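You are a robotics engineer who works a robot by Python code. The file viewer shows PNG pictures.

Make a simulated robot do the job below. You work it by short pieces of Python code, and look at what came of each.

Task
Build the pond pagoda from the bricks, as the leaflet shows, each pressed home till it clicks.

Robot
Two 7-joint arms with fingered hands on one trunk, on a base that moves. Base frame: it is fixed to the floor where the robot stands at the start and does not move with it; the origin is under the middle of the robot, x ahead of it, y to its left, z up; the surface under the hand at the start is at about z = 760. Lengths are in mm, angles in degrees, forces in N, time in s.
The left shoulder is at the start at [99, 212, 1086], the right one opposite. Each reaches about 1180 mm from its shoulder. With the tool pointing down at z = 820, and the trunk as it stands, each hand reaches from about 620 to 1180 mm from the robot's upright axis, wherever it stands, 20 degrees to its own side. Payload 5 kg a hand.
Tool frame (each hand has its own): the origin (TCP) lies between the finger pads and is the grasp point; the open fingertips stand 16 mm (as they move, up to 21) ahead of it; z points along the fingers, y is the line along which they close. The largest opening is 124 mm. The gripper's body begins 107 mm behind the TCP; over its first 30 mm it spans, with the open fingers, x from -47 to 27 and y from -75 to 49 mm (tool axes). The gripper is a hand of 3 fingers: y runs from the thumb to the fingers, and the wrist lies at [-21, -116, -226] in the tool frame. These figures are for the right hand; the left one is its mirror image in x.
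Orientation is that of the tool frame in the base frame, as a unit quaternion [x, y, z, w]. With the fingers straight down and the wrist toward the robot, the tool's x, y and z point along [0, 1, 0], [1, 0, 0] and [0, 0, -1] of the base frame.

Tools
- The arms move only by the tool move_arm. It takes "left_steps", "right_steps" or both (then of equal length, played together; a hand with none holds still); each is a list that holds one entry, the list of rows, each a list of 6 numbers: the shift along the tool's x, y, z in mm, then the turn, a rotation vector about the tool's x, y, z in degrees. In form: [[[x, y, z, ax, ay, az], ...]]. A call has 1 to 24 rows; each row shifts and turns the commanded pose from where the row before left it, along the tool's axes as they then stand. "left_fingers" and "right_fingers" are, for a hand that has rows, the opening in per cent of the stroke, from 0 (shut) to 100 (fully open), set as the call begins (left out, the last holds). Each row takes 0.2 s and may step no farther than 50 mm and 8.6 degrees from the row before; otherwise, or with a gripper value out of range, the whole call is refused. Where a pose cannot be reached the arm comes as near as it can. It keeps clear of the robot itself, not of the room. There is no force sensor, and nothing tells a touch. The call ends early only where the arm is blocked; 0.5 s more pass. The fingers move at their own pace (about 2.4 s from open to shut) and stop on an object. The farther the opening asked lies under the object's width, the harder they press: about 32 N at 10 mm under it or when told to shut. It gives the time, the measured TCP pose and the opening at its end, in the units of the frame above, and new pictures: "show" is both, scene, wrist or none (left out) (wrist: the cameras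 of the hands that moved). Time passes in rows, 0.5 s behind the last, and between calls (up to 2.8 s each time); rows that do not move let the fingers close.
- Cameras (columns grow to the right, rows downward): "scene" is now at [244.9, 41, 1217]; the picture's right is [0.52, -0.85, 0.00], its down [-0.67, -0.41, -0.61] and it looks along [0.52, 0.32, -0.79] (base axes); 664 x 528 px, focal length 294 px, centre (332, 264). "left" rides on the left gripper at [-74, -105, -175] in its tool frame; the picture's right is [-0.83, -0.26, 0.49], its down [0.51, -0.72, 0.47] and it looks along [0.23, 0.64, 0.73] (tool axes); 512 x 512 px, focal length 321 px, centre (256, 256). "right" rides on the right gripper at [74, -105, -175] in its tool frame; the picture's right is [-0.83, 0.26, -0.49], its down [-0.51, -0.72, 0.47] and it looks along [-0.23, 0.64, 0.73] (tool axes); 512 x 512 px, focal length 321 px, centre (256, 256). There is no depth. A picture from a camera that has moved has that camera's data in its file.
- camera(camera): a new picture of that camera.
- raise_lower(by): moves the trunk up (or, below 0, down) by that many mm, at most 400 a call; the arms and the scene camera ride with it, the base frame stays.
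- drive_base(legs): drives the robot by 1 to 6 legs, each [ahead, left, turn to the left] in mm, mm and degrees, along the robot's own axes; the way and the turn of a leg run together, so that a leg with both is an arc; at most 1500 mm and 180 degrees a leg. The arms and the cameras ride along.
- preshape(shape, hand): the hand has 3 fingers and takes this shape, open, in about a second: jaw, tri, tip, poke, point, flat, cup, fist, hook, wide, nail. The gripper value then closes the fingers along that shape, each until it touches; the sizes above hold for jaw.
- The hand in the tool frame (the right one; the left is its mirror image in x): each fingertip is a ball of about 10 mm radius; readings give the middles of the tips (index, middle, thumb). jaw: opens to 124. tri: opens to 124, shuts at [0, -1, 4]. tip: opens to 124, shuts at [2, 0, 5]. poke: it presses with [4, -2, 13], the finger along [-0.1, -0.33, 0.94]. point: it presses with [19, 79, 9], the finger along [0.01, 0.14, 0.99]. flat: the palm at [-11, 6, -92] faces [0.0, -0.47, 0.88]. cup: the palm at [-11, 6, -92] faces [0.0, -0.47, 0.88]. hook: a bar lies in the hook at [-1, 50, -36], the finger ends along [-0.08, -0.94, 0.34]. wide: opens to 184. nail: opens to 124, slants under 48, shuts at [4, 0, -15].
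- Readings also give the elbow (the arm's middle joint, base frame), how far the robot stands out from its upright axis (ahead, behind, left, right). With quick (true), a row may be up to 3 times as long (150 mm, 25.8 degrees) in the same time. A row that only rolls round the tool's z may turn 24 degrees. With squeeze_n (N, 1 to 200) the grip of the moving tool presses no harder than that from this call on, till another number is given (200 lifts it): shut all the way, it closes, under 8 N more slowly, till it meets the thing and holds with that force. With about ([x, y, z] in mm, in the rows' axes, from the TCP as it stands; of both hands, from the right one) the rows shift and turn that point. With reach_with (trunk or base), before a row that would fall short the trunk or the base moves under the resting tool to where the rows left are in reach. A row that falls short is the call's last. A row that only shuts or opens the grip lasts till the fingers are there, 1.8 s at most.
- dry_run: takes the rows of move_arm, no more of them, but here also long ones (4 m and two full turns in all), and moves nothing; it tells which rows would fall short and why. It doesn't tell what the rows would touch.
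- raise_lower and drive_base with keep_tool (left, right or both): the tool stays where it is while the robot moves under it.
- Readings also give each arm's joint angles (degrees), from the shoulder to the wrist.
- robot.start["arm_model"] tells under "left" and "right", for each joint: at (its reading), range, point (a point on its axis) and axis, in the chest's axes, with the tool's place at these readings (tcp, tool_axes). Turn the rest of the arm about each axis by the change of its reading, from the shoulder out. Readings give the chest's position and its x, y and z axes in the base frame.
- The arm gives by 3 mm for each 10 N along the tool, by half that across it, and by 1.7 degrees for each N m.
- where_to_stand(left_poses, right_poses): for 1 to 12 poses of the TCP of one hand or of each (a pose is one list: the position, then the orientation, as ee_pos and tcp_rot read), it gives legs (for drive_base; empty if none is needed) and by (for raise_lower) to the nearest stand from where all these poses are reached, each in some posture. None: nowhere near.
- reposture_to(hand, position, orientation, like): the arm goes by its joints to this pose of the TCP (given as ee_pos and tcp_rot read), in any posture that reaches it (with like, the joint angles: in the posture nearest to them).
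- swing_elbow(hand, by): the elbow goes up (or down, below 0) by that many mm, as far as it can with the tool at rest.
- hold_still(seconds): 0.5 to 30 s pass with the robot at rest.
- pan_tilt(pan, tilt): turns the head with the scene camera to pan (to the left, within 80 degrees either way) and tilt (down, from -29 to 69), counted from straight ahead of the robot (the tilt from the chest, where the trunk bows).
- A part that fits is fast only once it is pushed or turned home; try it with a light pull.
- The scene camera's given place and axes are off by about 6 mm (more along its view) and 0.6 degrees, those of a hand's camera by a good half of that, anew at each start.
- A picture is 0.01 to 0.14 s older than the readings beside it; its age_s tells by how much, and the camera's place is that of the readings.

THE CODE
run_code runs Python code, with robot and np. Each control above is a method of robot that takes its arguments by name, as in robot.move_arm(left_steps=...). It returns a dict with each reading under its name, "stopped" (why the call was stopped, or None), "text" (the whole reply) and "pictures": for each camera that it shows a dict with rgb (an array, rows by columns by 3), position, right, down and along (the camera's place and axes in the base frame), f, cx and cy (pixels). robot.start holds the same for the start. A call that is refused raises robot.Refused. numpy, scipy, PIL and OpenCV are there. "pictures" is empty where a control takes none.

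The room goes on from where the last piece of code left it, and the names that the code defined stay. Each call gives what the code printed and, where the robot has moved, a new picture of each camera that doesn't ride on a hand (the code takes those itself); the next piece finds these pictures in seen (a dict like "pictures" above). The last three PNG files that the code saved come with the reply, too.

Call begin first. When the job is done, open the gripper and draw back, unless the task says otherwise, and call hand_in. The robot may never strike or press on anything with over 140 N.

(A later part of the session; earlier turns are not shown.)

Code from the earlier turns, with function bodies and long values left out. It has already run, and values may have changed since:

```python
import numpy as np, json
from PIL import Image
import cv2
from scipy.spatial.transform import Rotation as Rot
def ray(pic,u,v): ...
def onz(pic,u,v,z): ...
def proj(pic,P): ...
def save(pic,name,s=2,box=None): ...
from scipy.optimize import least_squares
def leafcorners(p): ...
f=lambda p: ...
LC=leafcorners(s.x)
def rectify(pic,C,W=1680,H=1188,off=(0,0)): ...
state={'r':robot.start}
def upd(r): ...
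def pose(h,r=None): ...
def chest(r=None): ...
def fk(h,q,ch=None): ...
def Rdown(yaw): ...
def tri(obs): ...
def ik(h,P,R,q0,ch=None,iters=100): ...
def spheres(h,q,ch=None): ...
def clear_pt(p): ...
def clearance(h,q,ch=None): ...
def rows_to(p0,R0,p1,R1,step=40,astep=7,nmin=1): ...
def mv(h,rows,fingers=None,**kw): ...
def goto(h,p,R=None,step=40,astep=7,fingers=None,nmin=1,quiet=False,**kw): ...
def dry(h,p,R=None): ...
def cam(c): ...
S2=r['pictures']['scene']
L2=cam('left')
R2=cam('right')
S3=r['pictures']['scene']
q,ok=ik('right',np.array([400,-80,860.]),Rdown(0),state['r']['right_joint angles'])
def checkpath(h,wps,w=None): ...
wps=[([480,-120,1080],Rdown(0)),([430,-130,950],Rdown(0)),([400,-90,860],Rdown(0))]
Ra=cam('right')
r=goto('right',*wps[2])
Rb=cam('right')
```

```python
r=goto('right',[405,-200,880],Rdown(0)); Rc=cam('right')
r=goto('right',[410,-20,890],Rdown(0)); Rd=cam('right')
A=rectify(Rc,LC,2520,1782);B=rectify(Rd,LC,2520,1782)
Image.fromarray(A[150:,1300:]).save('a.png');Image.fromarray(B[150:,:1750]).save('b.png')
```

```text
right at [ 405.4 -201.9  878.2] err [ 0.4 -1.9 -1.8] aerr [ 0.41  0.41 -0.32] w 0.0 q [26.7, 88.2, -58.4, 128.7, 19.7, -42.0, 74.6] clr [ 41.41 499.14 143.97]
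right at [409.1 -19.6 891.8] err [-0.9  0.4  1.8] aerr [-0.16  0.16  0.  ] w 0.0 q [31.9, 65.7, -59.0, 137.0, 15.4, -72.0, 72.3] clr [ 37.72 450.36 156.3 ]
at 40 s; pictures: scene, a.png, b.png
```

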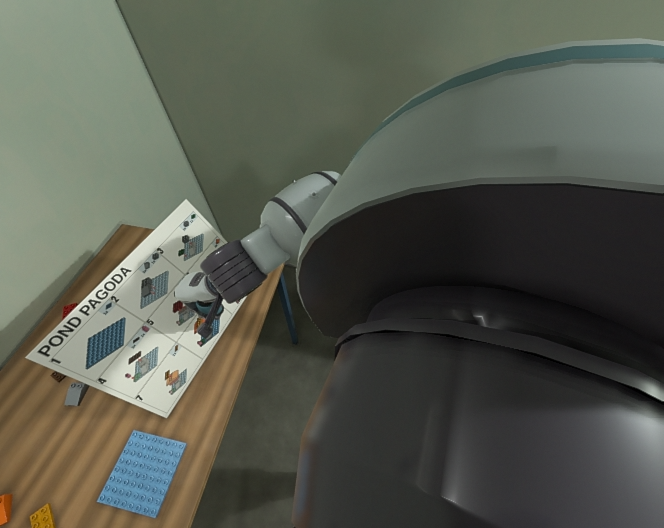

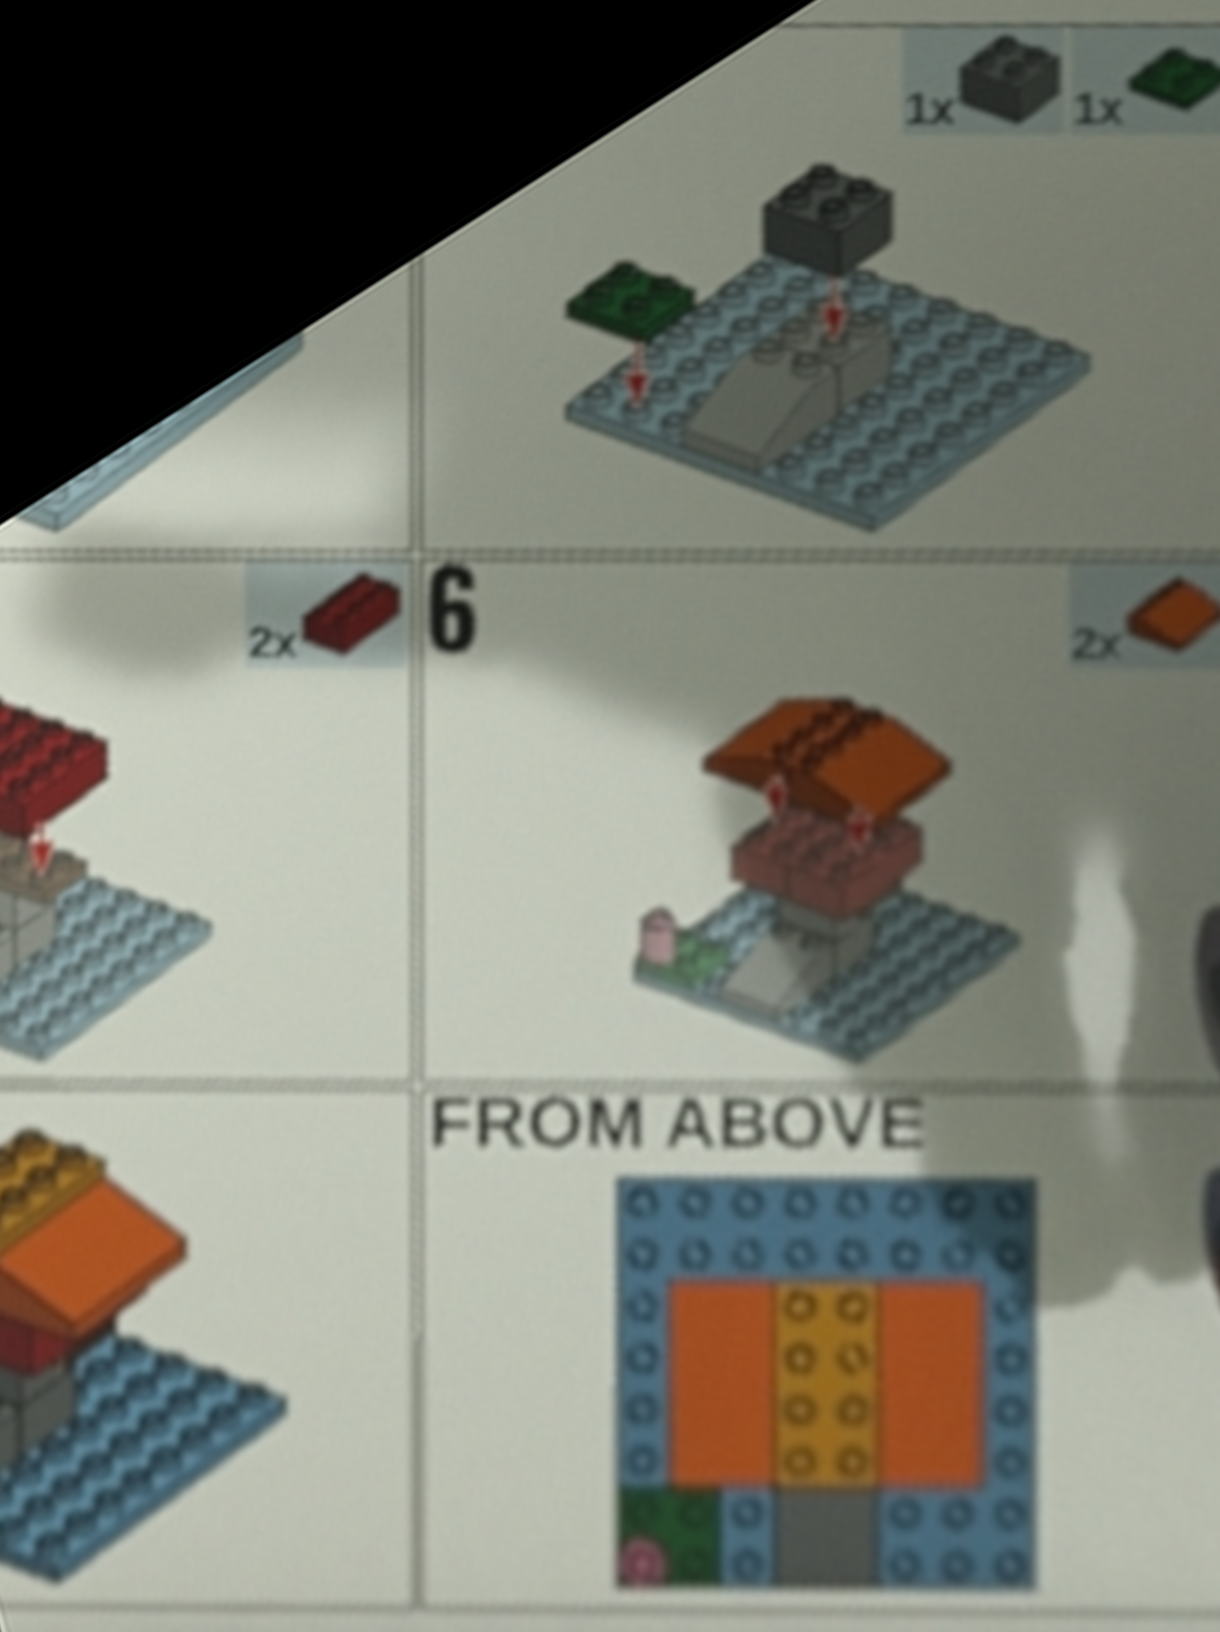

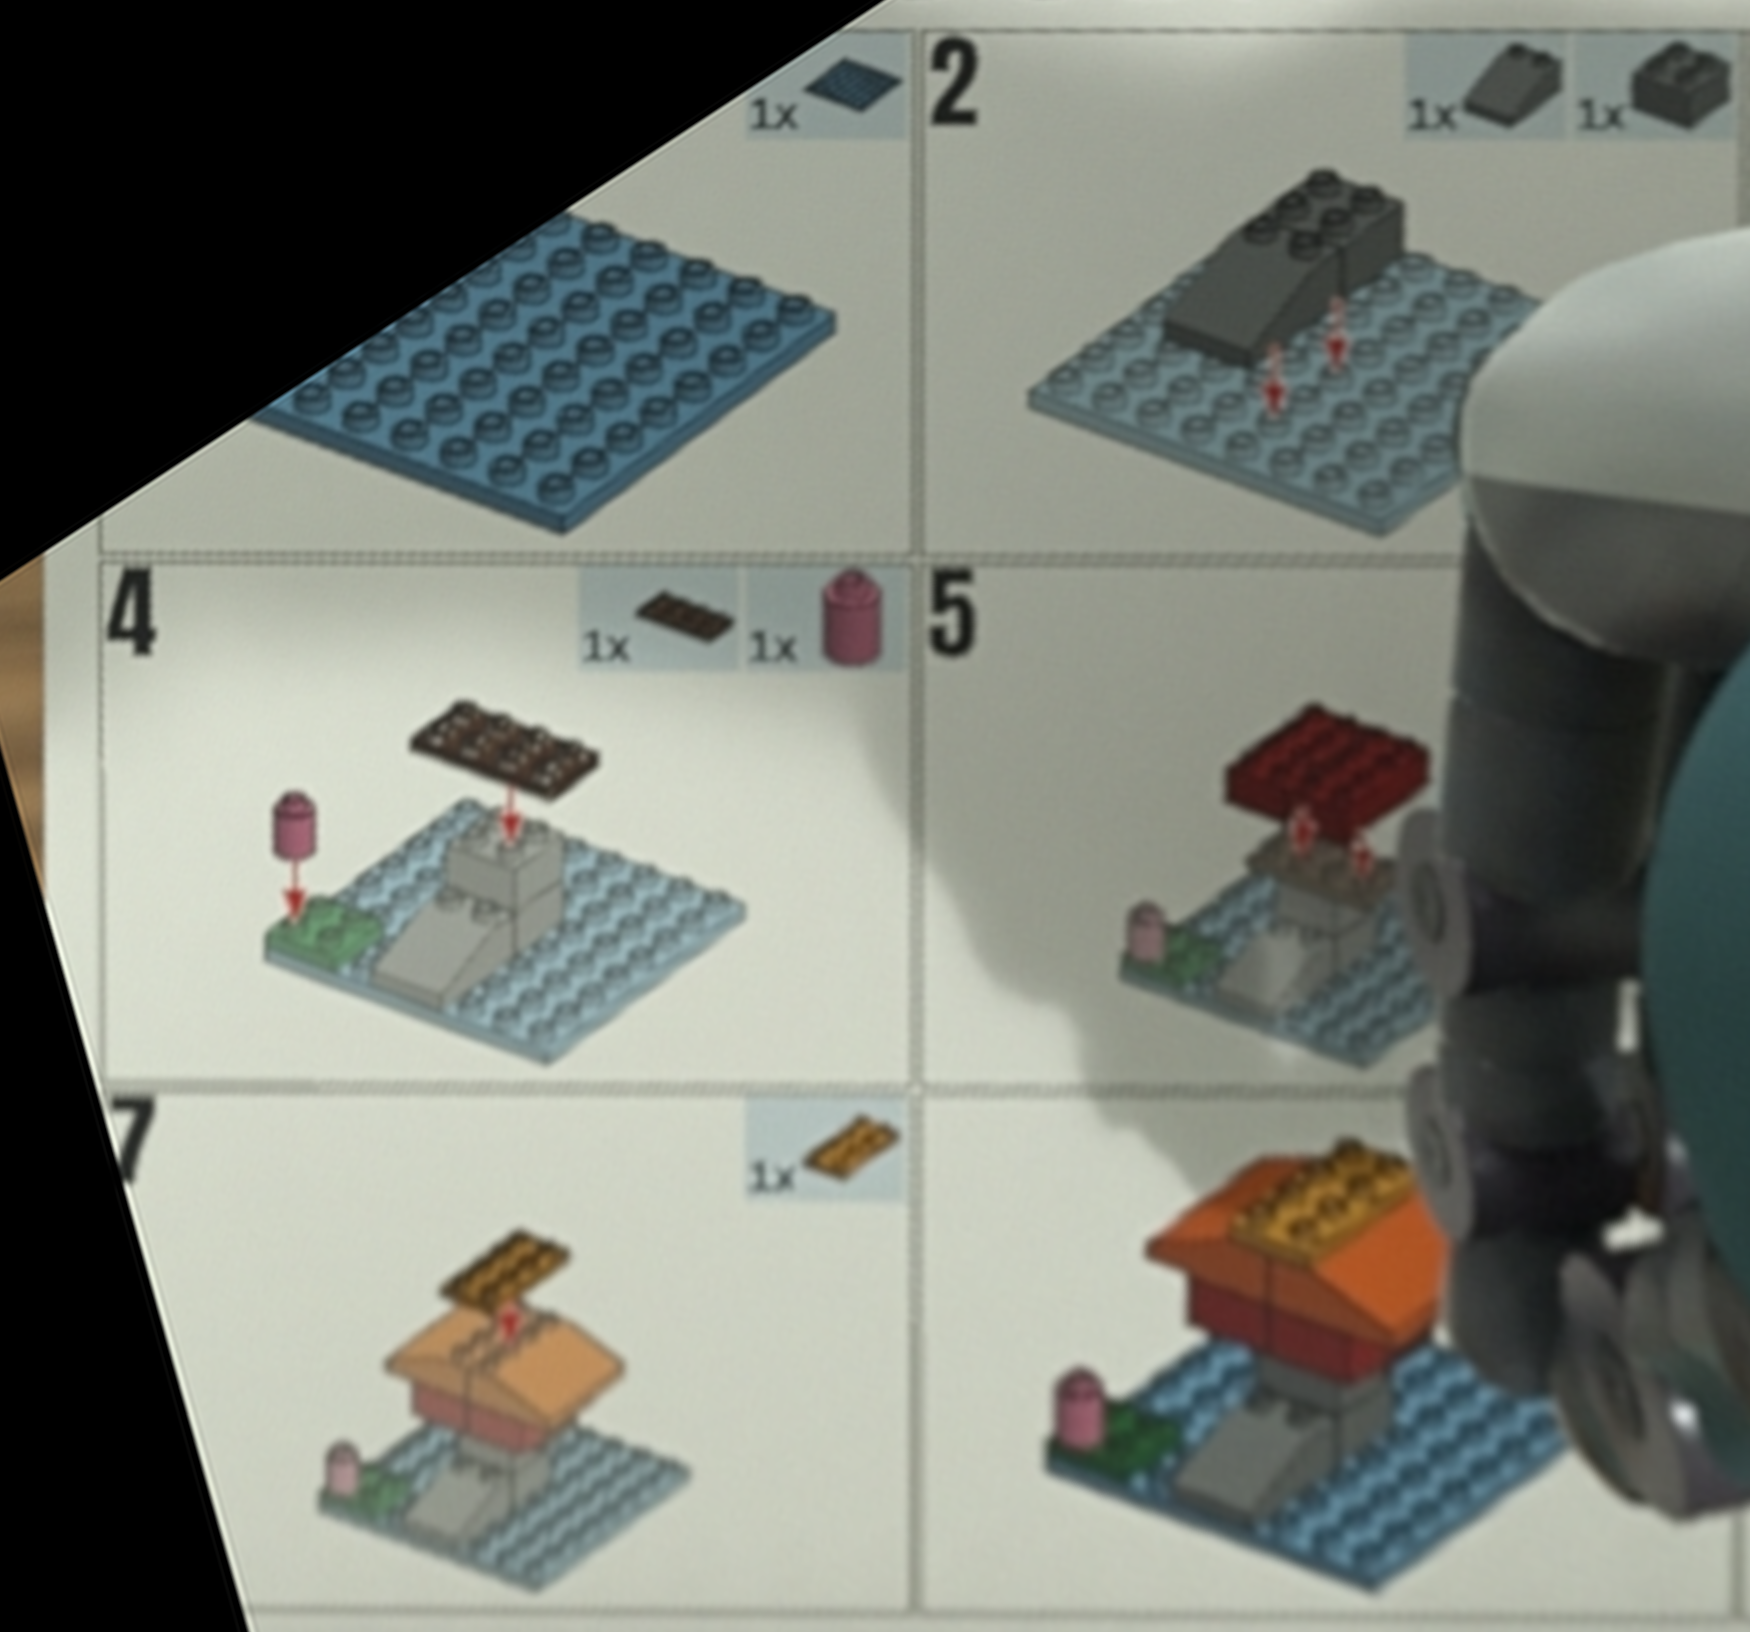

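```python
r=goto('right',[330,-260,920],Rdown(0))
r=upd(robot.pan_tilt(pan=10,tilt=62))
wps=[([470,480,1050],Rdown(0)),([410,400,880],Rdown(14))]
checkpath('left',wps,0)
r=mv('left',[[0]*6],fingers=0)
for w in wps: r=goto('left',*w)
r=upd(robot.hold_still(seconds=0.5))
La=cam('left');save(La,'a.png',2);print(r['text'])
```

```text
right at [ 330.7 -259.6  918.5] err [ 0.7  0.4 -1.5] aerr [ 0.08 -0.41  0.16] w 0.0 q [27.8, 104.3, -67.3, 134.0, 6.9, -30.4, 89.4] clr [136.49 585.33 185.45]
[ 470.  480. 1050.] ok True q [ 25.  60. -21. 139.  39. -87.  50.] clr [247. 207. 313.] elbow [  85.  825. 1137.]
[410. 400. 880.] ok True q [ 13.  45. -37. 136.   4. -90.  66.] clr [171. 279. 146.] elbow [  35.  743. 1022.]
left at [ 469.9  479.7 1048.5] err [-0.1 -0.3 -1.5] aerr [ 0.08  0.08 -0.16] w 0.0 q [25.0, 59.5, -21.1, 138.8, 38.4, -87.1, 50.3] clr [245.95 270.29 312.54]
left at [411.7 399.7 879.7] err [ 1.7 -0.3 -0.3] aerr [-0.37 -0.29  0.13] w 0.0 q [12.1, 44.8, -36.4, 136.5, 3.7, -90.2, 65.6] clr [171.51 345.18 146.85]
t: 51.6
left_ee_pos: [411.8, 399.5, 880.1]
left_tcp_rot: [0.615, 0.789, -0.001, 0.004]
left_width: 0.0
left_shape: jaw
left_fingertips: [[-8.0, 4.8, 5.3], [14.7, 2.0, 3.0], [0.8, -6.0, 1.9]]
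left_joint angles: [12.2, 44.8, -36.4, 136.5, 3.8, -90.1, 65.6]
left_elbow: [29.2, 741.1, 1020.9]
right_ee_pos: [330.9, -259.4, 918.5]
right_tcp_rot: [0.706, 0.708, 0.003, 0.002]
right_width: 0.0
right_shape: jaw
right_fingertips: [[9.8, 4.2, 5.0], [-14.9, 1.2, 2.1], [-2.1, -4.8, 1.9]]
right_joint angles: [27.7, 104.2, -67.2, 134.0, 7.1, -30.5, 89.3]
right_elbow: [-34.0, -472.2, 1455.8]
trunk travel left (down, up): [-555.0, 9.0]
robot x, y, heading: [-31.9, 208.7, -0.2]
stands out: [493.0, 260.0, 626.0, 767.0]
chest position: [-37.3, 207.2, 1375.3]
chest axes: [[0.9877, -0.0017, -0.1565], [0.0017, 1.0, 0.0], [0.1565, -0.0003, 0.9877]]
head pan, tilt: [10.0, 62.1]
at 52 s; pictures: scene, a.png
```

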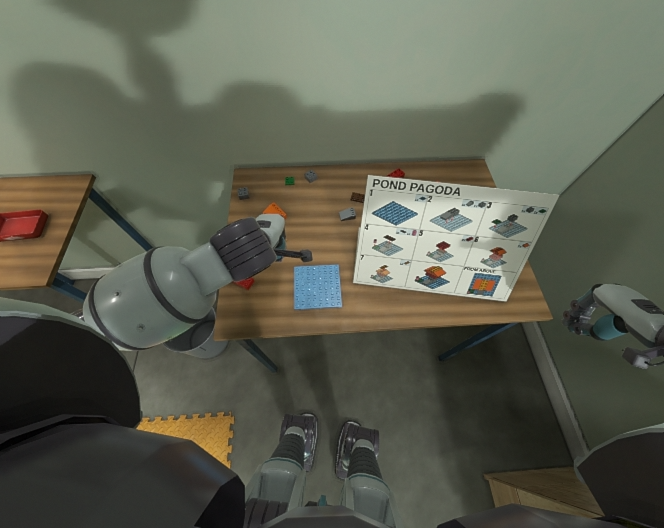

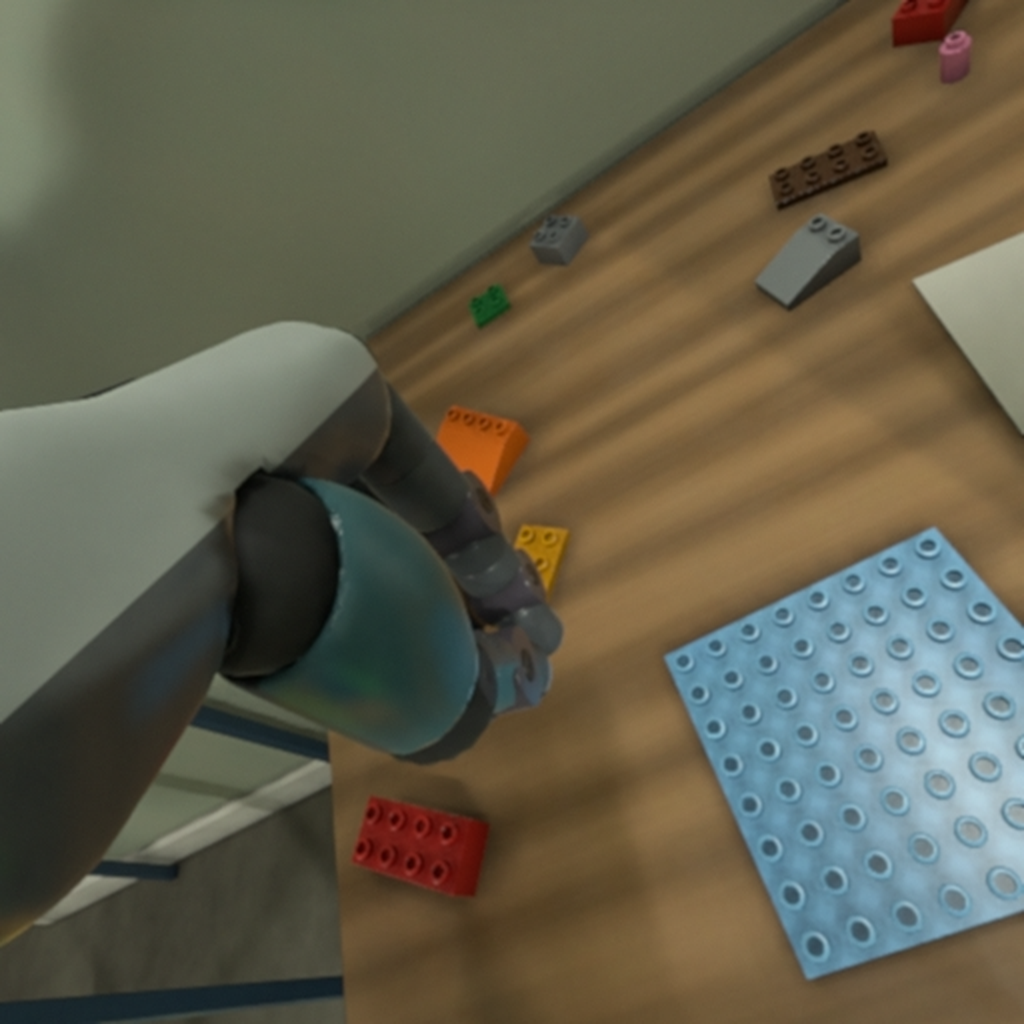

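```python
save(La,'a.png',6,(320,250,512,500))
cp,cR=chest()
q0=state['r']['left_joint angles']
for dx in (0,-80,-160):
  for yaw in (14,-76):
    for z in (785,900,960):
        ch=(cp+np.array([dx,0,0]),cR)
        q=q0
        for y_ in np.linspace(14,yaw,5): q,ok=ik('left',np.array([392,315,z]),Rdown(y_),q,ch)
        print(dx,yaw,z,ok,q.round(),clearance('left',q,ch).round(),fk('left',q,ch)[2][3].round())
```

```text
0 14 785 True [ 11.  34. -47. 127. -10. -87.  68.] [ 82. 384.  51.] [ 20. 667. 963.]
0 14 900 True [  17.   34.  -45.  138.   -4. -102.   65.] [105. 384. 146.] [ 66. 666. 970.]
0 14 960 True [  22.   33.  -43.  143.    0. -110.   63.] [125. 384. 149.] [103. 656. 973.]
0 -76 785 True [ 45.  56. -76. 117.  62. -41. -20.] [ 44. 382.  51.] [ 166.  796. 1138.]
0 -76 900 True [ 40.  57. -58. 128.  66. -55. -18.] [ 92. 382. 166.] [ 145.  805. 1138.]
0 -76 960 True [ 38.  56. -48. 132.  69. -64. -17.] [120. 382. 226.] [ 145.  801. 1131.]
-80 14 785 True [ 18.  31. -45. 119.  -5. -85.  65.] [ 82. 384.  51.] [ -6. 647. 960.]
-80 14 900 True [ 24.  32. -42. 129.   1. -99.  62.] [105. 384. 149.] [ 37. 649. 973.]
-80 14 960 True [  28.   31.  -41.  133.    5. -107.   60.] [125. 384. 158.] [ 69. 643. 982.]
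-80 -76 785 True [ 48.  51. -72. 107.  71. -44. -30.] [ 44. 382.  51.] [ 119.  768. 1124.]
-80 -76 900 True [ 43.  51. -55. 117.  72. -59. -25.] [ 92. 382. 166.] [ 102.  774. 1118.]
-80 -76 960 True [ 42.  50. -46. 121.  73. -68. -23.] [120. 382. 226.] [ 105.  768. 1112.]
-160 14 785 True [ 25.  28. -44. 110.  -1. -82.  62.] [ 82. 384.  51.] [-33. 623. 963.]
-160 14 900 True [ 30.  29. -41. 119.   5. -95.  59.] [105. 384. 158.] [  6. 629. 982.]
-160 14 960 True [  34.   28.  -39.  123.    8. -102.   57.] [125. 384. 170.] [ 33. 626. 994.]
-160 -76 785 True [ 50.  45. -68.  96.  78. -48. -38.] [ 44. 382.  51.] [  73.  732. 1109.]
-160 -76 900 True [ 47.  45. -53. 106.  75. -63. -32.] [ 92. 382. 166.] [  63.  737. 1105.]
-160 -76 960 True [ 47.  44. -46. 109.  76. -71. -30.] [120. 382. 226.] [  68.  731. 1103.]
at 52 s; pictures: a.png
```

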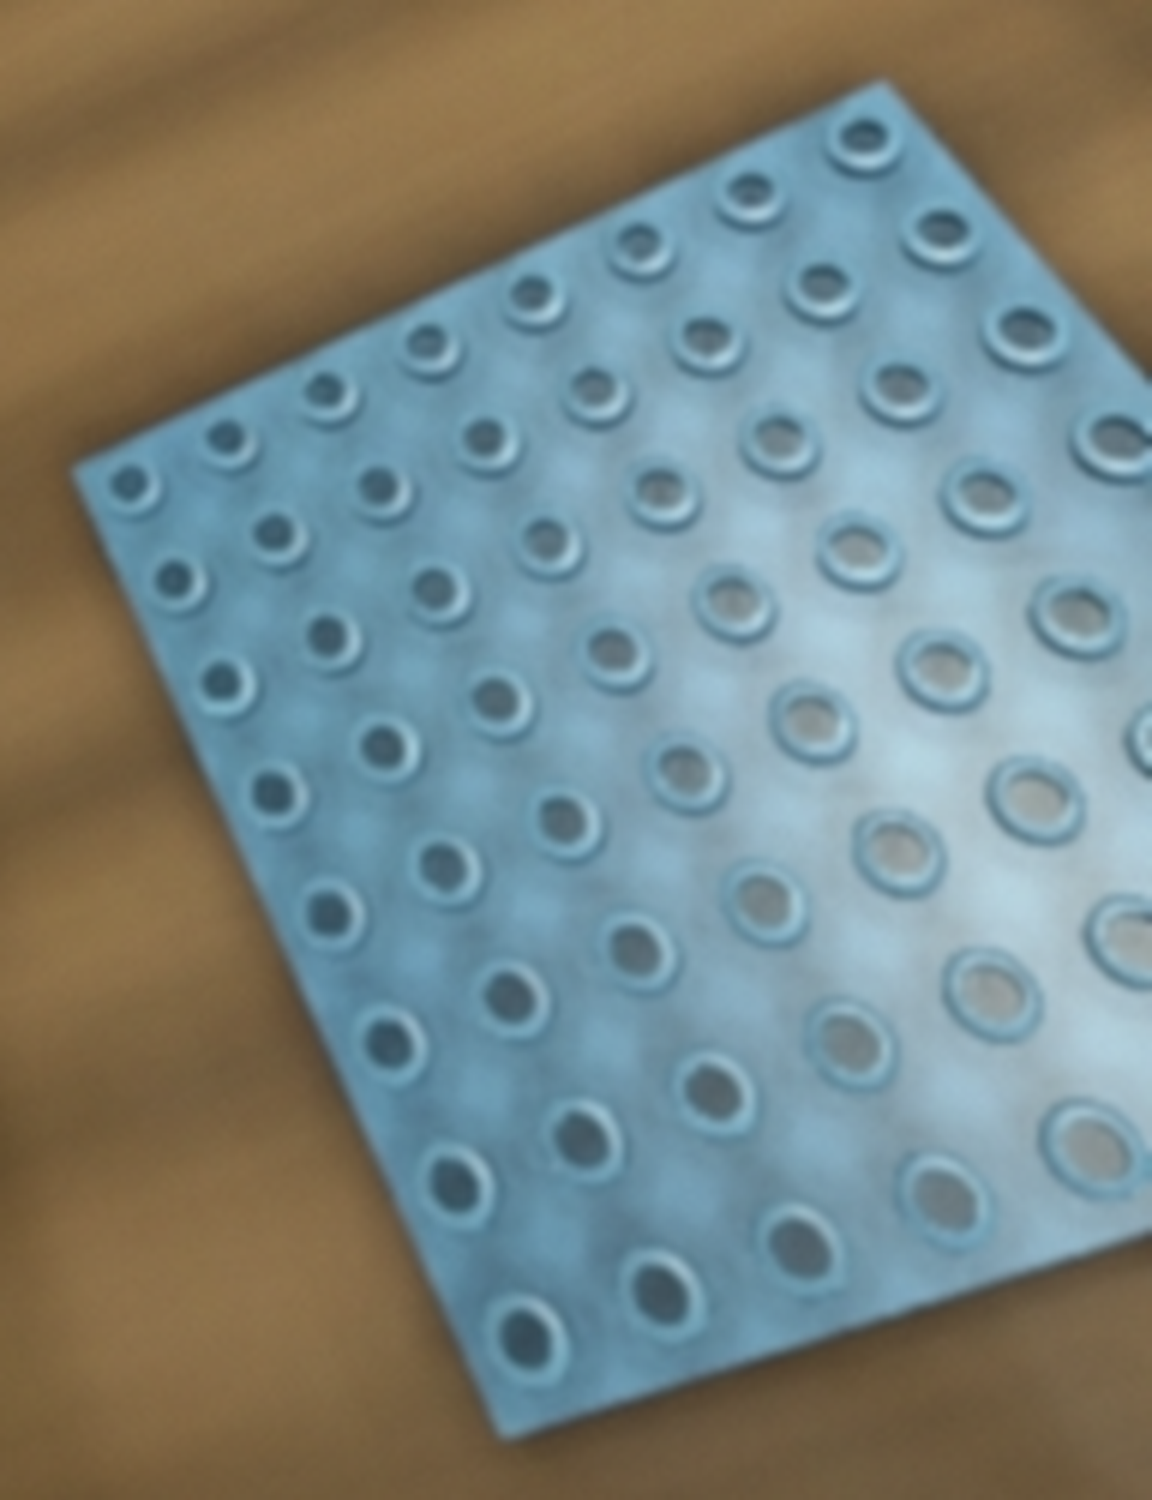

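```python
PC=np.array([392,315,765.])
def viewpose(yaw,off,z):
    R=Rdown(yaw);p=PC+R@np.array([off[0],off[1],0]);p[2]=z
    return p,R
wps=[viewpose(14,(90,30),830),viewpose(14,(40,-30),820),viewpose(35,(70,20),860),viewpose(-15,(60,50),900),viewpose(-45,(80,20),850),viewpose(-76,(70,0),900),viewpose(-76,(70,0),820),viewpose(-76,(0,-70),810),viewpose(-100,(70,-10),850)]
checkpath('left',wps,0)
```

```text
[399.34 409.58 830.  ] ok True q [  8.  46. -38. 133.   0. -84.  67.] clr [171. 346.  96.] elbow [   6.  747. 1023.]
[353.21 346.55 820.  ] ok True q [  6.  39. -44. 135.  -9. -89.  69.] clr [130. 361.  86.] elbow [ -9. 704. 986.]
[368.23 383.81 860.  ] ok True q [   7.   34.  -38.  137.  -12. -105.   76.] clr [136. 393.  91.] elbow [ -4. 668. 962.]
[455.83 360.01 900.  ] ok True q [ 22.  48. -39. 132.  22. -75.  42.] clr [100. 317. 131.] elbow [  85.  758. 1049.]
[462.71 357.43 850.  ] ok True q [ 28.  54. -46. 122.  44. -54.   9.] clr [ 73. 318. 116.] elbow [ 105.  788. 1091.]
[459.92 331.93 900.  ] ok True q [ 41.  53. -52. 119.  72. -59. -27.] clr [ 53. 312. 122.] elbow [ 165.  786. 1123.]
[459.92 331.93 820.  ] ok True q [ 37.  51. -55. 112.  70. -54. -32.] clr [ 37. 312.  86.] elbow [ 153.  772. 1095.]
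[375.07 382.92 810.  ] ok True q [ 28.  62. -55. 121.  69. -46. -32.] clr [ 45. 321.  76.] elbow [  87.  826. 1141.]
[462.67 312.69 850.  ] ok True q [ 45.  47. -58. 108.  84. -66. -56.] clr [ 33. 269.  81.] elbow [ 203.  747. 1101.]
at 52 s; pictures: none, as the robot has not moved
```

```python
def settle(s=0.5):
    return upd(robot.hold_still(seconds=s))
CAL=[La]
for w in wps[:-1]:
    goto('left',*w);settle();CAL.append(cam('left'))
    print('   settled',state['r']['left_ee_pos'],state['r']['left_tcp_rot'])
def mosaic(pics,name,cols=3,s=1):
    ims=[p['rgb'] if isinstance(p,dict) else p for p in pics]
    H=max(i.shape[0] for i in ims);W=max(i.shape[1] for i in ims)
    rows=(len(ims)+cols-1)//cols;M=np.zeros((rows*H,cols*W,3),np.uint8)
    for k,i in enumerate(ims): M[k//cols*H:k//cols*H+i.shape[0],k%cols*W:k%cols*W+i.shape[1]]=i
    save(M,name,s)
mosaic(CAL,'a.png')
```

```text
left at [397.3 408.7 829.8] err [-2.04 -0.88 -0.2 ] aerr [ 0.03  0.41 -0.03] w 0.0 q [8.4, 46.0, -37.9, 133.1, 0.4, -84.2, 67.6] clr [173.87 356.45  96.61]
   settled [397.3, 408.8, 829.7] [0.615, 0.788, -0.002, -0.003]
left at [353.2 349.4 818.8] err [-0.01  2.85 -1.2 ] aerr [ 0.02 -0.16  0.06] w 0.0 q [6.3, 39.6, -44.5, 134.9, -9.7, -89.2, 68.9] clr [132.54 414.67  85.21]
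   settled [353.1, 349.1, 819.1] [0.615, 0.788, 0.001, 0.001]
left at [368.3 382.2 862.2] err [ 0.07 -1.61  2.2 ] aerr [ 0.2  -0.11 -0.03] w 0.0 q [7.4, 34.0, -38.3, 136.8, -12.2, -105.9, 76.8] clr [178.55 394.2  129.19]
   settled [368.3, 382.0, 862.5] [0.461, 0.887, 0.004, 0.0]
left at [457.8 360.8 899.4] err [ 1.97  0.79 -0.6 ] aerr [-0.16  0.02 -0.11] w 0.0 q [21.6, 47.5, -38.5, 131.7, 22.1, -74.9, 41.2] clr [ 99.61 316.97 163.87]
   settled [457.4, 360.9, 899.7] [0.793, 0.609, -0.002, 0.004]
left at [462.1 356.9 850.2] err [-0.61 -0.53  0.2 ] aerr [0.47 0.07 0.13] w 0.0 q [28.0, 53.3, -46.8, 122.1, 43.3, -55.1, 9.5] clr [ 72.99 330.41 115.07]
   settled [461.8, 356.9, 850.0] [0.924, 0.384, 0.001, -0.004]
left at [459.  331.4 899.1] err [-0.92 -0.53 -0.9 ] aerr [-0.26  0.2  -0.33] w 0.0 q [40.7, 53.2, -52.2, 118.4, 73.1, -59.3, -27.3] clr [ 54.5  311.23 165.26]
   settled [459.1, 331.5, 899.2] [0.993, 0.119, -0.002, 0.002]
left at [460.6 332.2 819.7] err [ 0.68  0.27 -0.3 ] aerr [ 0.1   0.13 -0.33] w 0.0 q [36.7, 50.6, -54.6, 111.9, 70.0, -54.5, -32.3] clr [ 37.97 310.01  84.67]
   settled [460.1, 332.0, 819.5] [0.993, 0.119, -0.001, -0.001]
left at [373.9 384.4 809.6] err [-1.17  1.48 -0.4 ] aerr [-0.2  -0.26  0.36] w 0.0 q [27.4, 61.6, -53.7, 120.9, 68.8, -46.1, -32.2] clr [114.83 384.3   75.03]
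   settled [373.8, 384.4, 809.6] [0.992, 0.125, 0.001, 0.001]
at 65 s; pictures: scene, a.png
```

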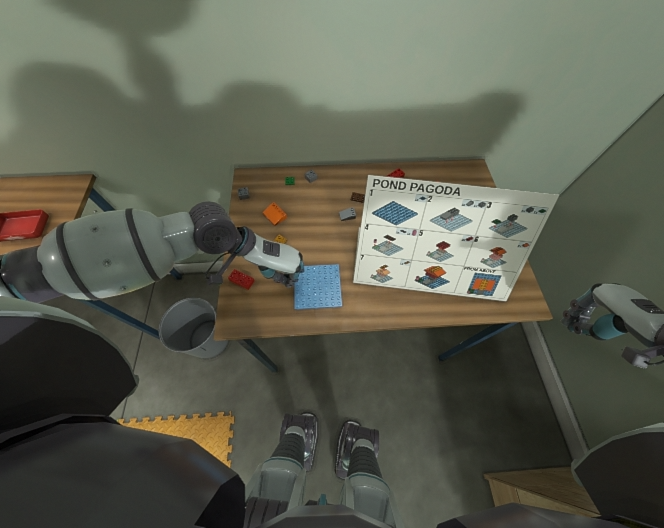

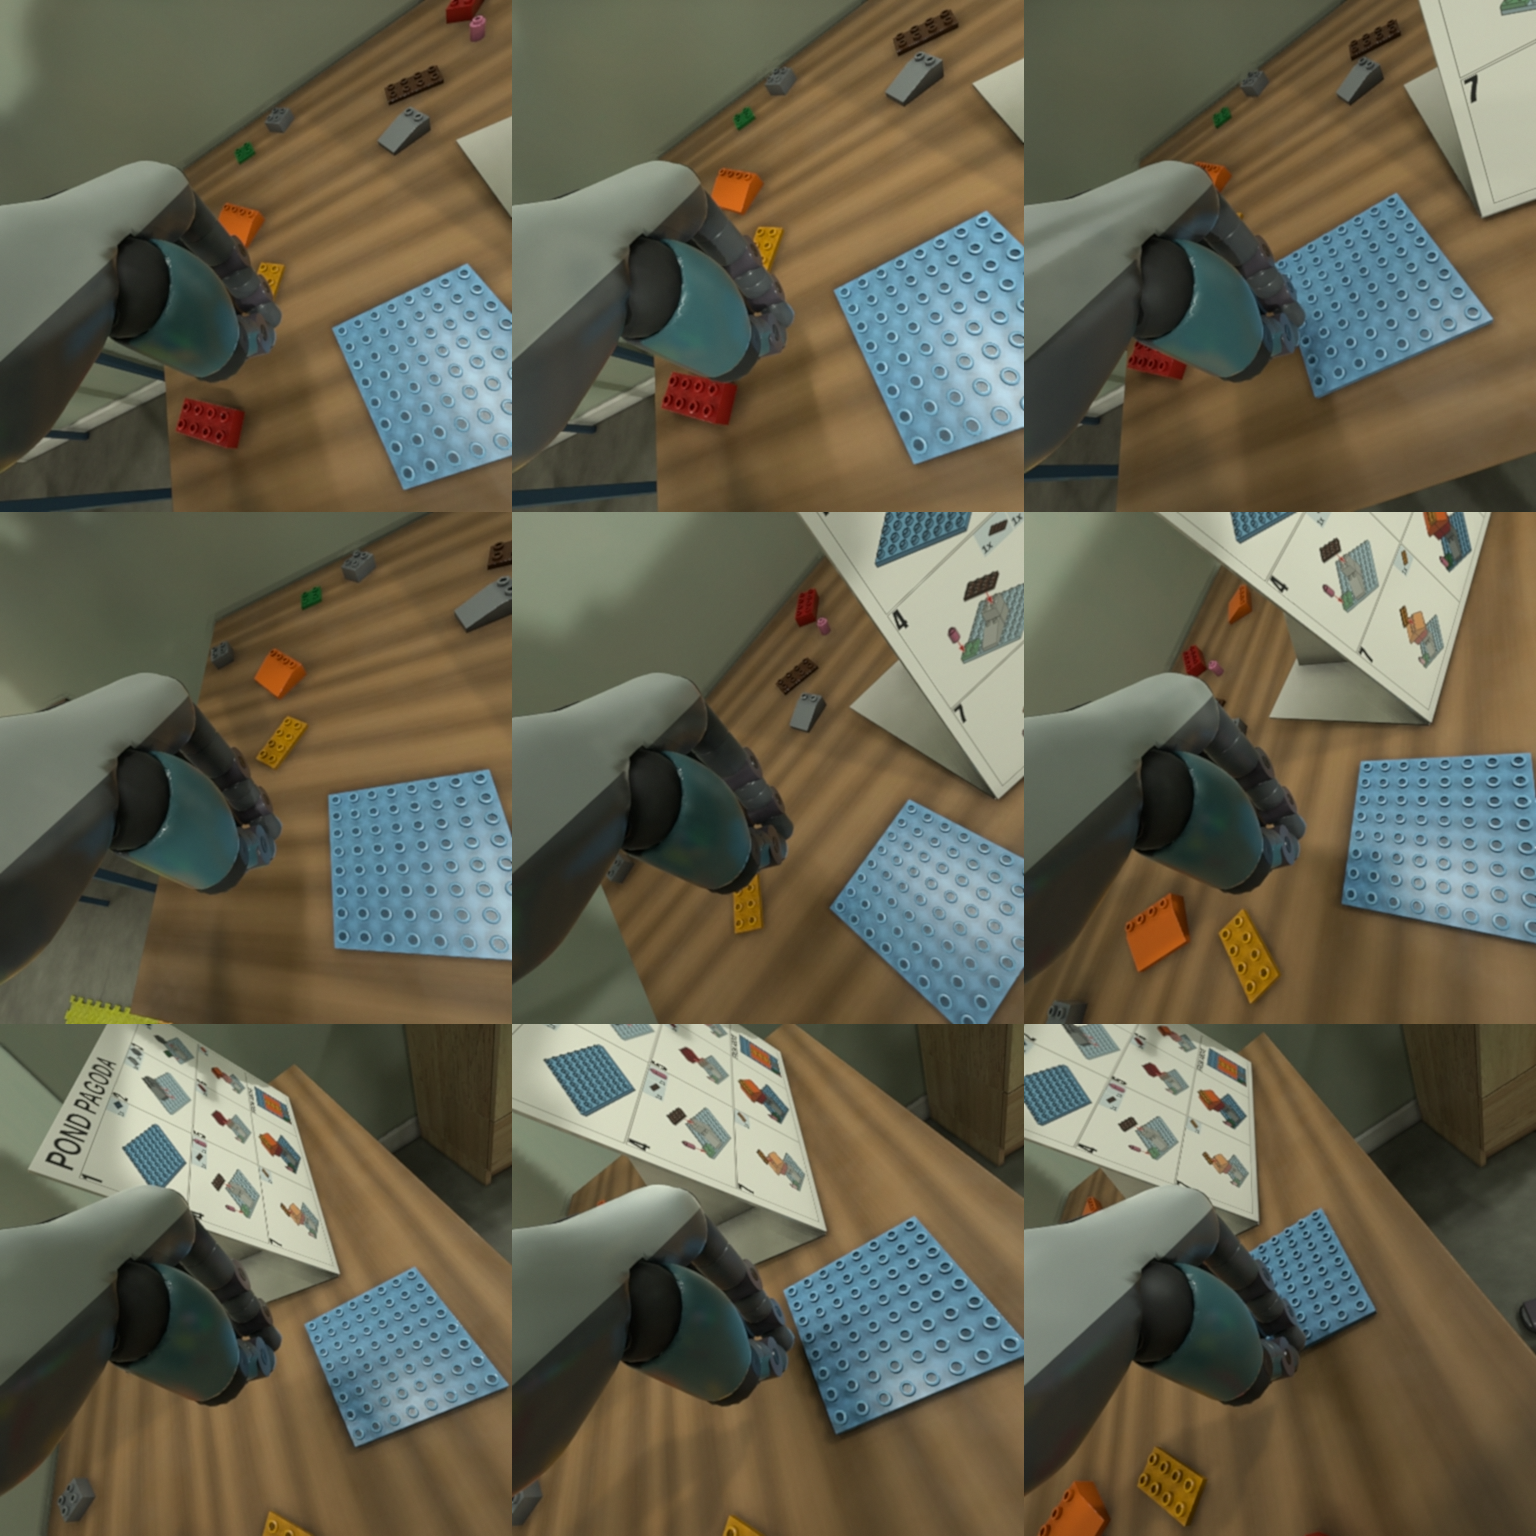

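```python
def Rz(a):
    c,s=np.cos(np.radians(a)),np.sin(np.radians(a));return np.array([[c,-s,0],[s,c,0],[0,0,1.]])
def sample(pic,P,img=None):
    sh=P.shape[:-1];uv=proj(pic,P.reshape(-1,3)).reshape(*sh,2).astype(np.float32)-0.5
    img=pic['rgb'].astype(np.float32) if img is None else img
    return cv2.remap(img,uv[...,0],uv[...,1],cv2.INTER_CUBIC,borderValue=0)
def ortho(pic,c,R,half,res=0.25,img=None):
    g=np.arange(-half,half+res/2,res)
    # picture: right=+X(local), up=+Y(local)
    X,Y=np.meshgrid(g,-g)
    P=np.array(c)+X[...,None]*R[:,0]+Y[...,None]*R[:,1]
    return sample(pic,P,img)
u8=lambda a:np.clip(a,0,255).astype(np.uint8)
# plate frame: X = i (left->right), Y = j (front->back)
PR=Rz(14-90)
mosaic([u8(ortho(p,[392,315,772],PR,90,0.4)) for p in CAL],'a.png')
o=ortho(CAL[0],[392,315,772],PR,90,0.2);o2=ortho(CAL[7],[392,315,772],PR,90,0.2)
ch=lambda o:u8(np.repeat(((o[...,2]-o[...,0])*2+60)[...,None],3,-1))
mosaic([ch(o),ch(o2)],'b.png',2)
```

```text
at 65 s; pictures: a.png, b.png
```

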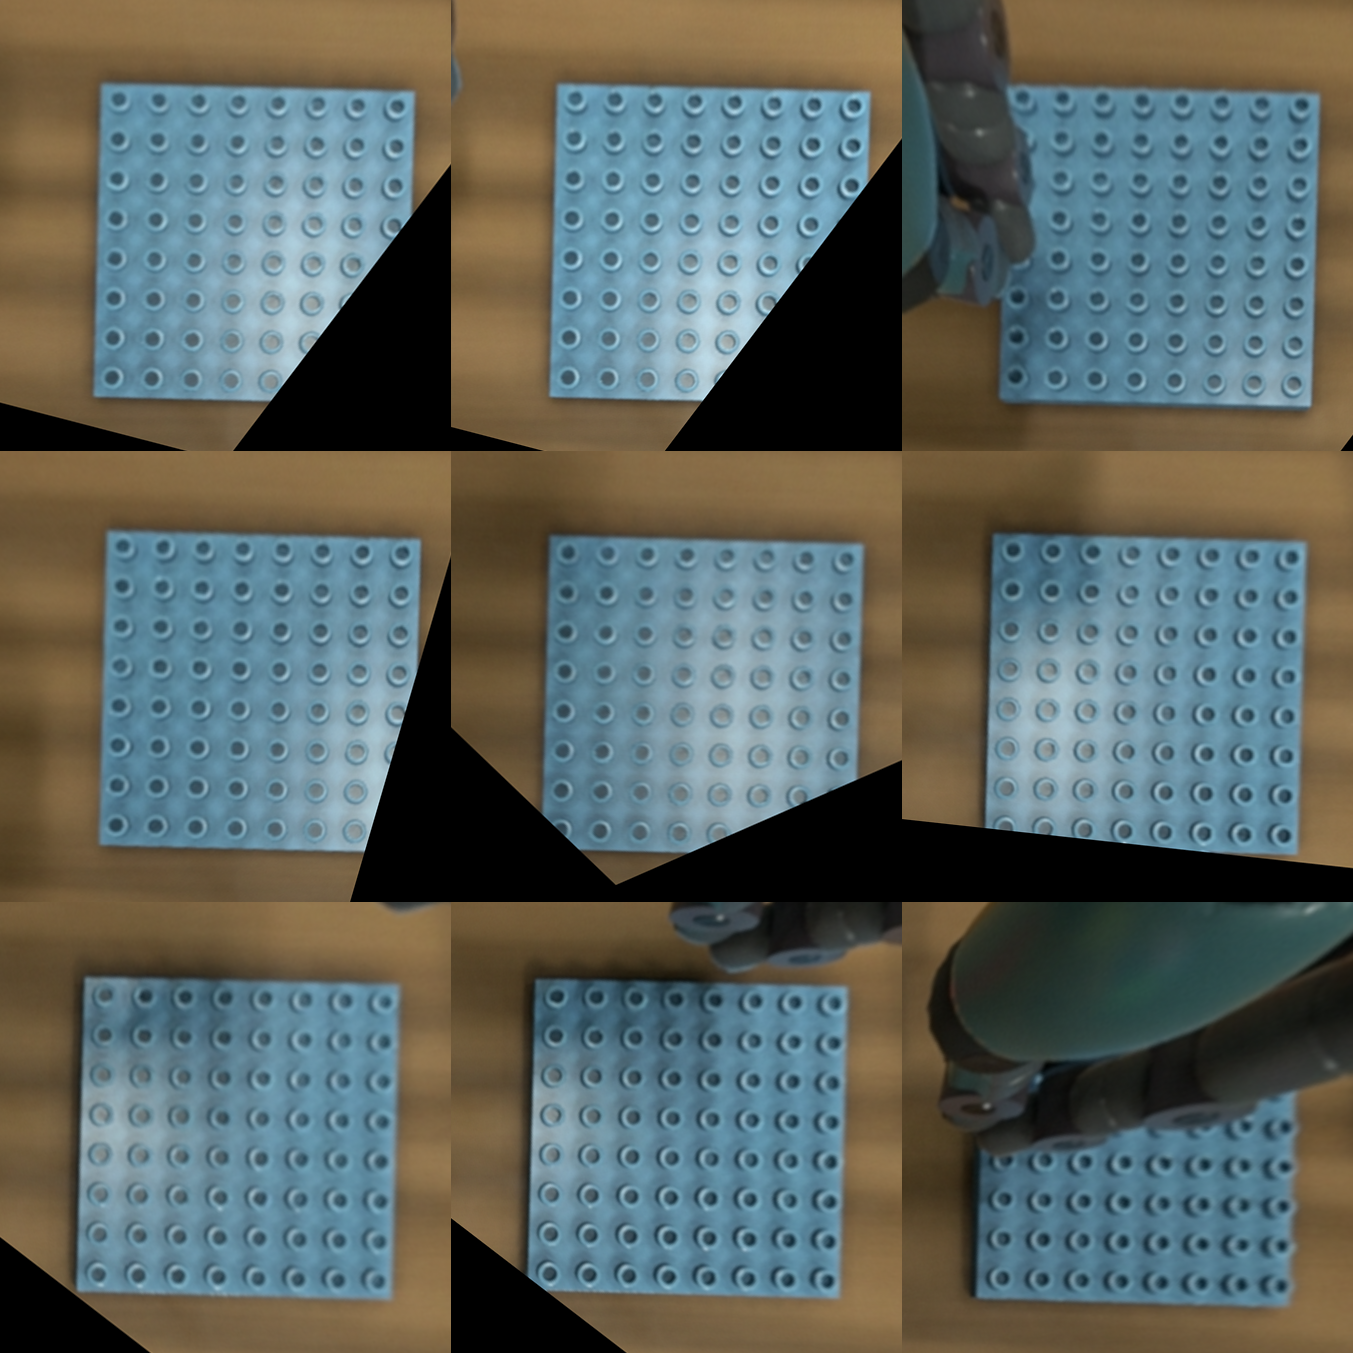

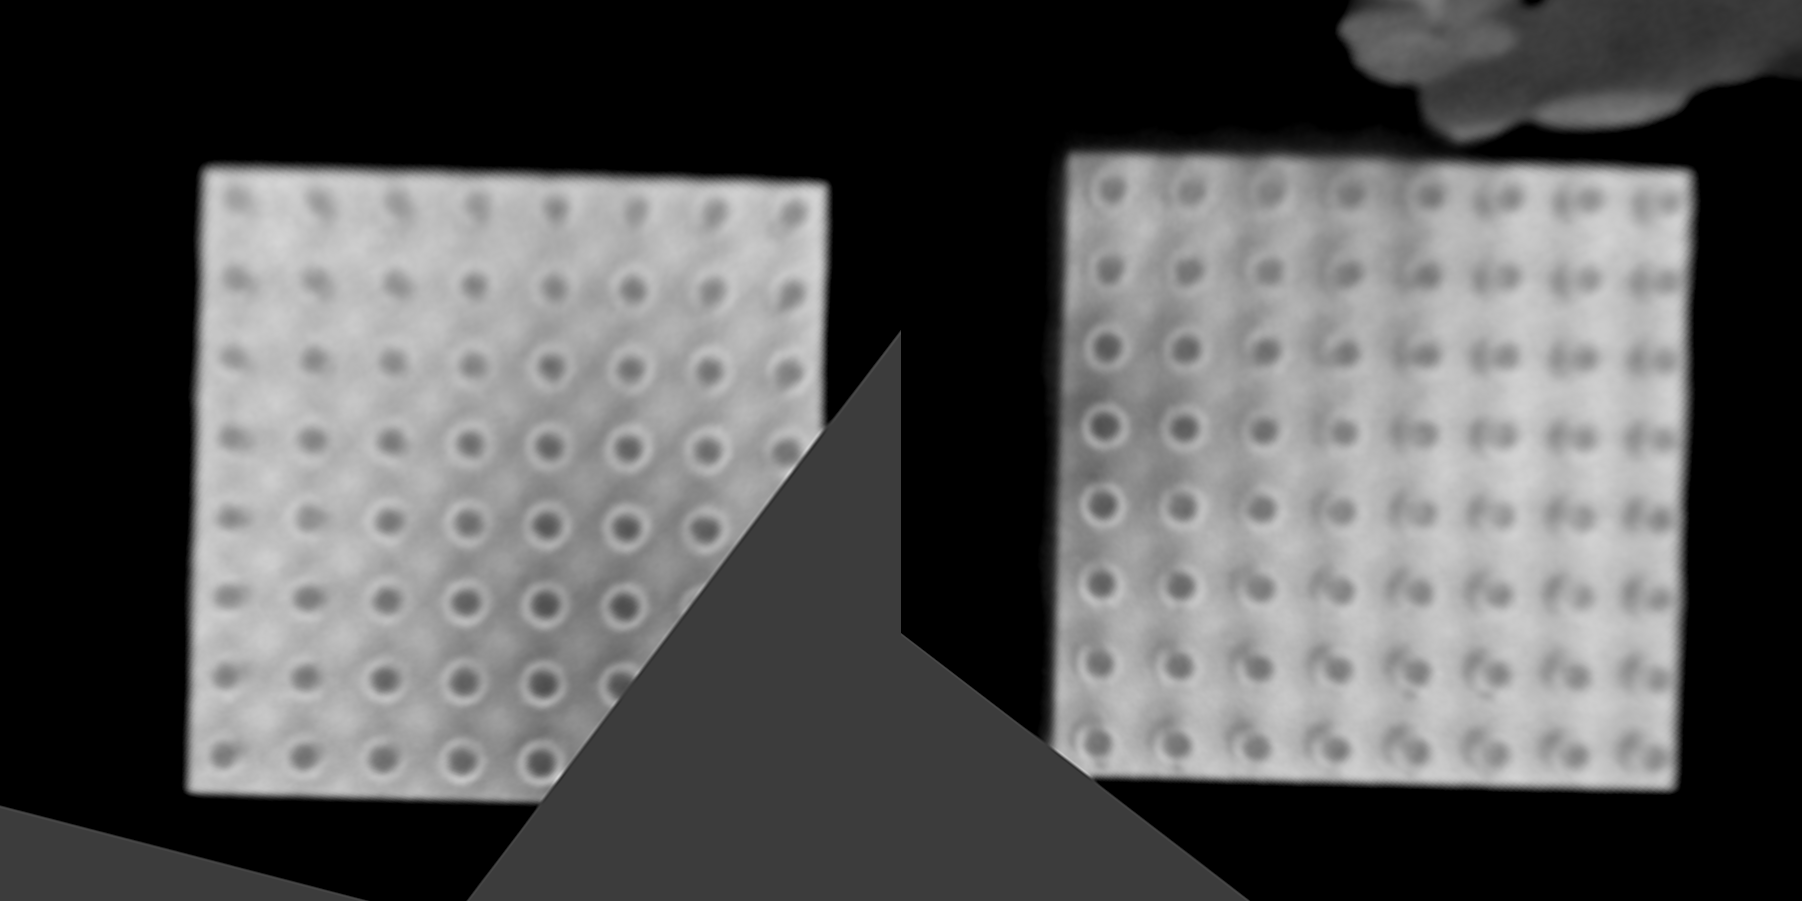

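```python
from scipy import ndimage as ndi
CORR={'left':np.zeros(6),'right':np.zeros(6),'scene':np.zeros(6)}
def camR(pic):
    M=np.array([pic['right'],pic['down'],pic['along']],float).T
    U,_,Vt=np.linalg.svd(M);return U@Vt
def fix(pic,corr=None,name=None):
    nom=pic.get('nom',pic)
    c=CORR[name or pic.get('name','scene')] if corr is None else corr
    R=camR(nom);p=np.array(nom['position'])+R@c[:3];R=R@Rot.from_rotvec(np.radians(c[3:6])).as_matrix()
    o=dict(pic);o.update(position=p,right=R[:,0],down=R[:,1],along=R[:,2],nom=nom);return o
# nominal mounts
MOUNT={}
for h,pics in (('left',CAL+[L2]),('right',[R2,Ra,Rb,Rc,Rd])):
    Rs=[];ps=[]
    for p in pics:
        P,R=pose(h,p['r']);Rs.append(R.T@camR(p));ps.append(R.T@(p['position']-P))
    Rm=Rot.from_matrix(np.array(Rs)).mean().as_matrix();MOUNT[h]=(np.mean(ps,0),Rm)
    print(h,np.mean(ps,0),np.std(ps,0),[round(np.degrees((Rot.from_matrix(Rm.T@x)).magnitude()),2) for x in Rs])
def toolpose(pic):
    nom=pic.get('nom',pic);pm,Rm=MOUNT[pic['name']];R=camR(nom)@Rm.T
    return np.array(pic['r'][pic['name']+'_ee_pos'],float),R
GI,GJ=np.meshgrid(np.arange(8),np.arange(8));GRID=np.stack([(GI.ravel()-3.5)*16,(GJ.ravel()-3.5)*16,np.zeros(64)],-1)
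RES=0.2
g=np.arange(-25,26)*RES;rr=np.hypot(*np.meshgrid(g,g))
KD=(rr<2.6)/np.sum(rr<2.6);KR=((rr>3.2)&(rr<4.4))/np.sum((rr>3.2)&(rr<4.4));KER=(KR-KD).astype(np.float32)
def find_disc(pic,c,R,search=2.0,img=None):
    o=ortho(pic,c,R,search+5.4,RES,img)
    if (o==0).any(): return None
    m=cv2.filter2D(o,-1,KER);n=len(m)//2;k=int(search/RES)
    sub=m[n-k:n+k+1,n-k:n+k+1];a,b=np.unravel_index(sub.argmax(),sub.shape)
    if a in(0,2*k) or b in(0,2*k): return None
    da=0.5*(sub[a-1,b]-sub[a+1,b])/(sub[a-1,b]-2*sub[a,b]+sub[a+1,b]);db=0.5*(sub[a,b-1]-sub[a,b+1])/(sub[a,b-1]-2*sub[a,b]+sub[a,b+1])
    P=np.array(c)+R[:,0]*(b+db-k)*RES-R[:,1]*(a+da-k)*RES
    return proj(pic,P)[0],sub[a,b]
def blueimg(pic):
    f=pic['rgb'].astype(np.float32);return f[...,2]*1.3-0.3*f[...,0]+1
def plate_studs(pic,c,R,search=2.0,idx=range(64),thr=12):
    img=blueimg(pic);f=pic['rgb'].astype(np.float32);out=[]
    blue=((f[...,2]-f[...,0]>18)&(f[...,2]>f[...,1]+4)).astype(np.float32)
    for k in idx:
        P=np.array(c)+R@GRID[k];uv=proj(pic,P)[0]
        if not(6<uv[0]<f.shape[1]-6 and 6<uv[1]<f.shape[0]-6):continue
        a=np.linspace(0,2*np.pi,16,endpoint=False)
        ring=P+np.stack([np.cos(a),np.sin(a),0*a],-1)@R.T*4.2
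        if sample(pic,ring[None],blue).mean()<0.85: continue
        d=find_disc(pic,P,R,search,img)
        if d is not None and d[1]>thr: out.append((k,d[0],d[1]))
    return out
offs=[(12,-7),(13,-7),(12,-7),(14,-6),(12,-8),(8,-6),(6,-6),(7,-5),(6,-5)]
OBS=[]
for p,o in zip(CAL,offs):
    c=np.array([392,315,772])+PR@np.array([o[0],o[1],0])
    OBS.append(plate_studs(p,c,Rz(12.6-90),3.5));print(len(OBS[-1]),end=' ')
def resid(x,ret=False):
    out=[]
    for p,ob in zip(CAL,OBS):
        pf=fix(p,x[:6]);P=x[6:9]+GRID[[o[0] for o in ob]]@Rz(x[9]).T*(x[10] if len(x)>10 else 1)
        out.append(proj(pf,P)-np.array([o[1] for o in ob]))
    return out if ret else np.concatenate(out).ravel()
s=least_squares(resid,[0,0,0,0,0,0,390,302,772,-77.4],loss='soft_l1',f_scale=0.5);print(s.x)
for e in resid(s.x,True):print(len(e),np.median(e,0),e.std(0))
s2=least_squares(resid,np.r_[s.x,1],loss='soft_l1',f_scale=0.5);print(s2.x,s2.x[10]*16)
```

```text
left [ -73.31 -105.8  -175.42] [0.85 1.12 0.82] [np.float64(0.14), np.float64(0.19), np.float64(0.18), np.float64(0.11), np.float64(0.18), np.float64(0.06), np.float64(0.14), np.float64(0.17), np.float64(0.21), np.float64(0.07)]
right [  73.2  -104.75 -175.22] [0.36 0.99 0.45] [np.float64(0.15), np.float64(0.14), np.float64(0.09), np.float64(0.2), np.float64(0.09)]
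51 46 60 56 53 57 63 55 32 [ -5.84  -1.08  -0.65   0.43   0.2   -0.21 391.86 304.31 776.08 -77.56]
51 [ 0.46 -0.77] [0.2  0.19]
46 [-2.01  0.42] [0.2  0.26]
60 [ 0.41 -0.03] [0.22 0.14]
56 [0.17 0.17] [0.17 0.1 ]
53 [-0.91  0.12] [0.21 0.3 ]
57 [-0.23  0.14] [0.22 0.28]
63 [ 0.19 -0.09] [0.13 0.22]
55 [ 0.34 -1.  ] [0.31 0.17]
32 [-0.68  0.94] [0.15 0.09]
[ -3.27   0.84   3.76   0.31   0.23  -0.17 391.88 304.38 771.01 -77.55   1.  ] 15.948575814118938
at 65 s; pictures: none, as the robot has not moved
```

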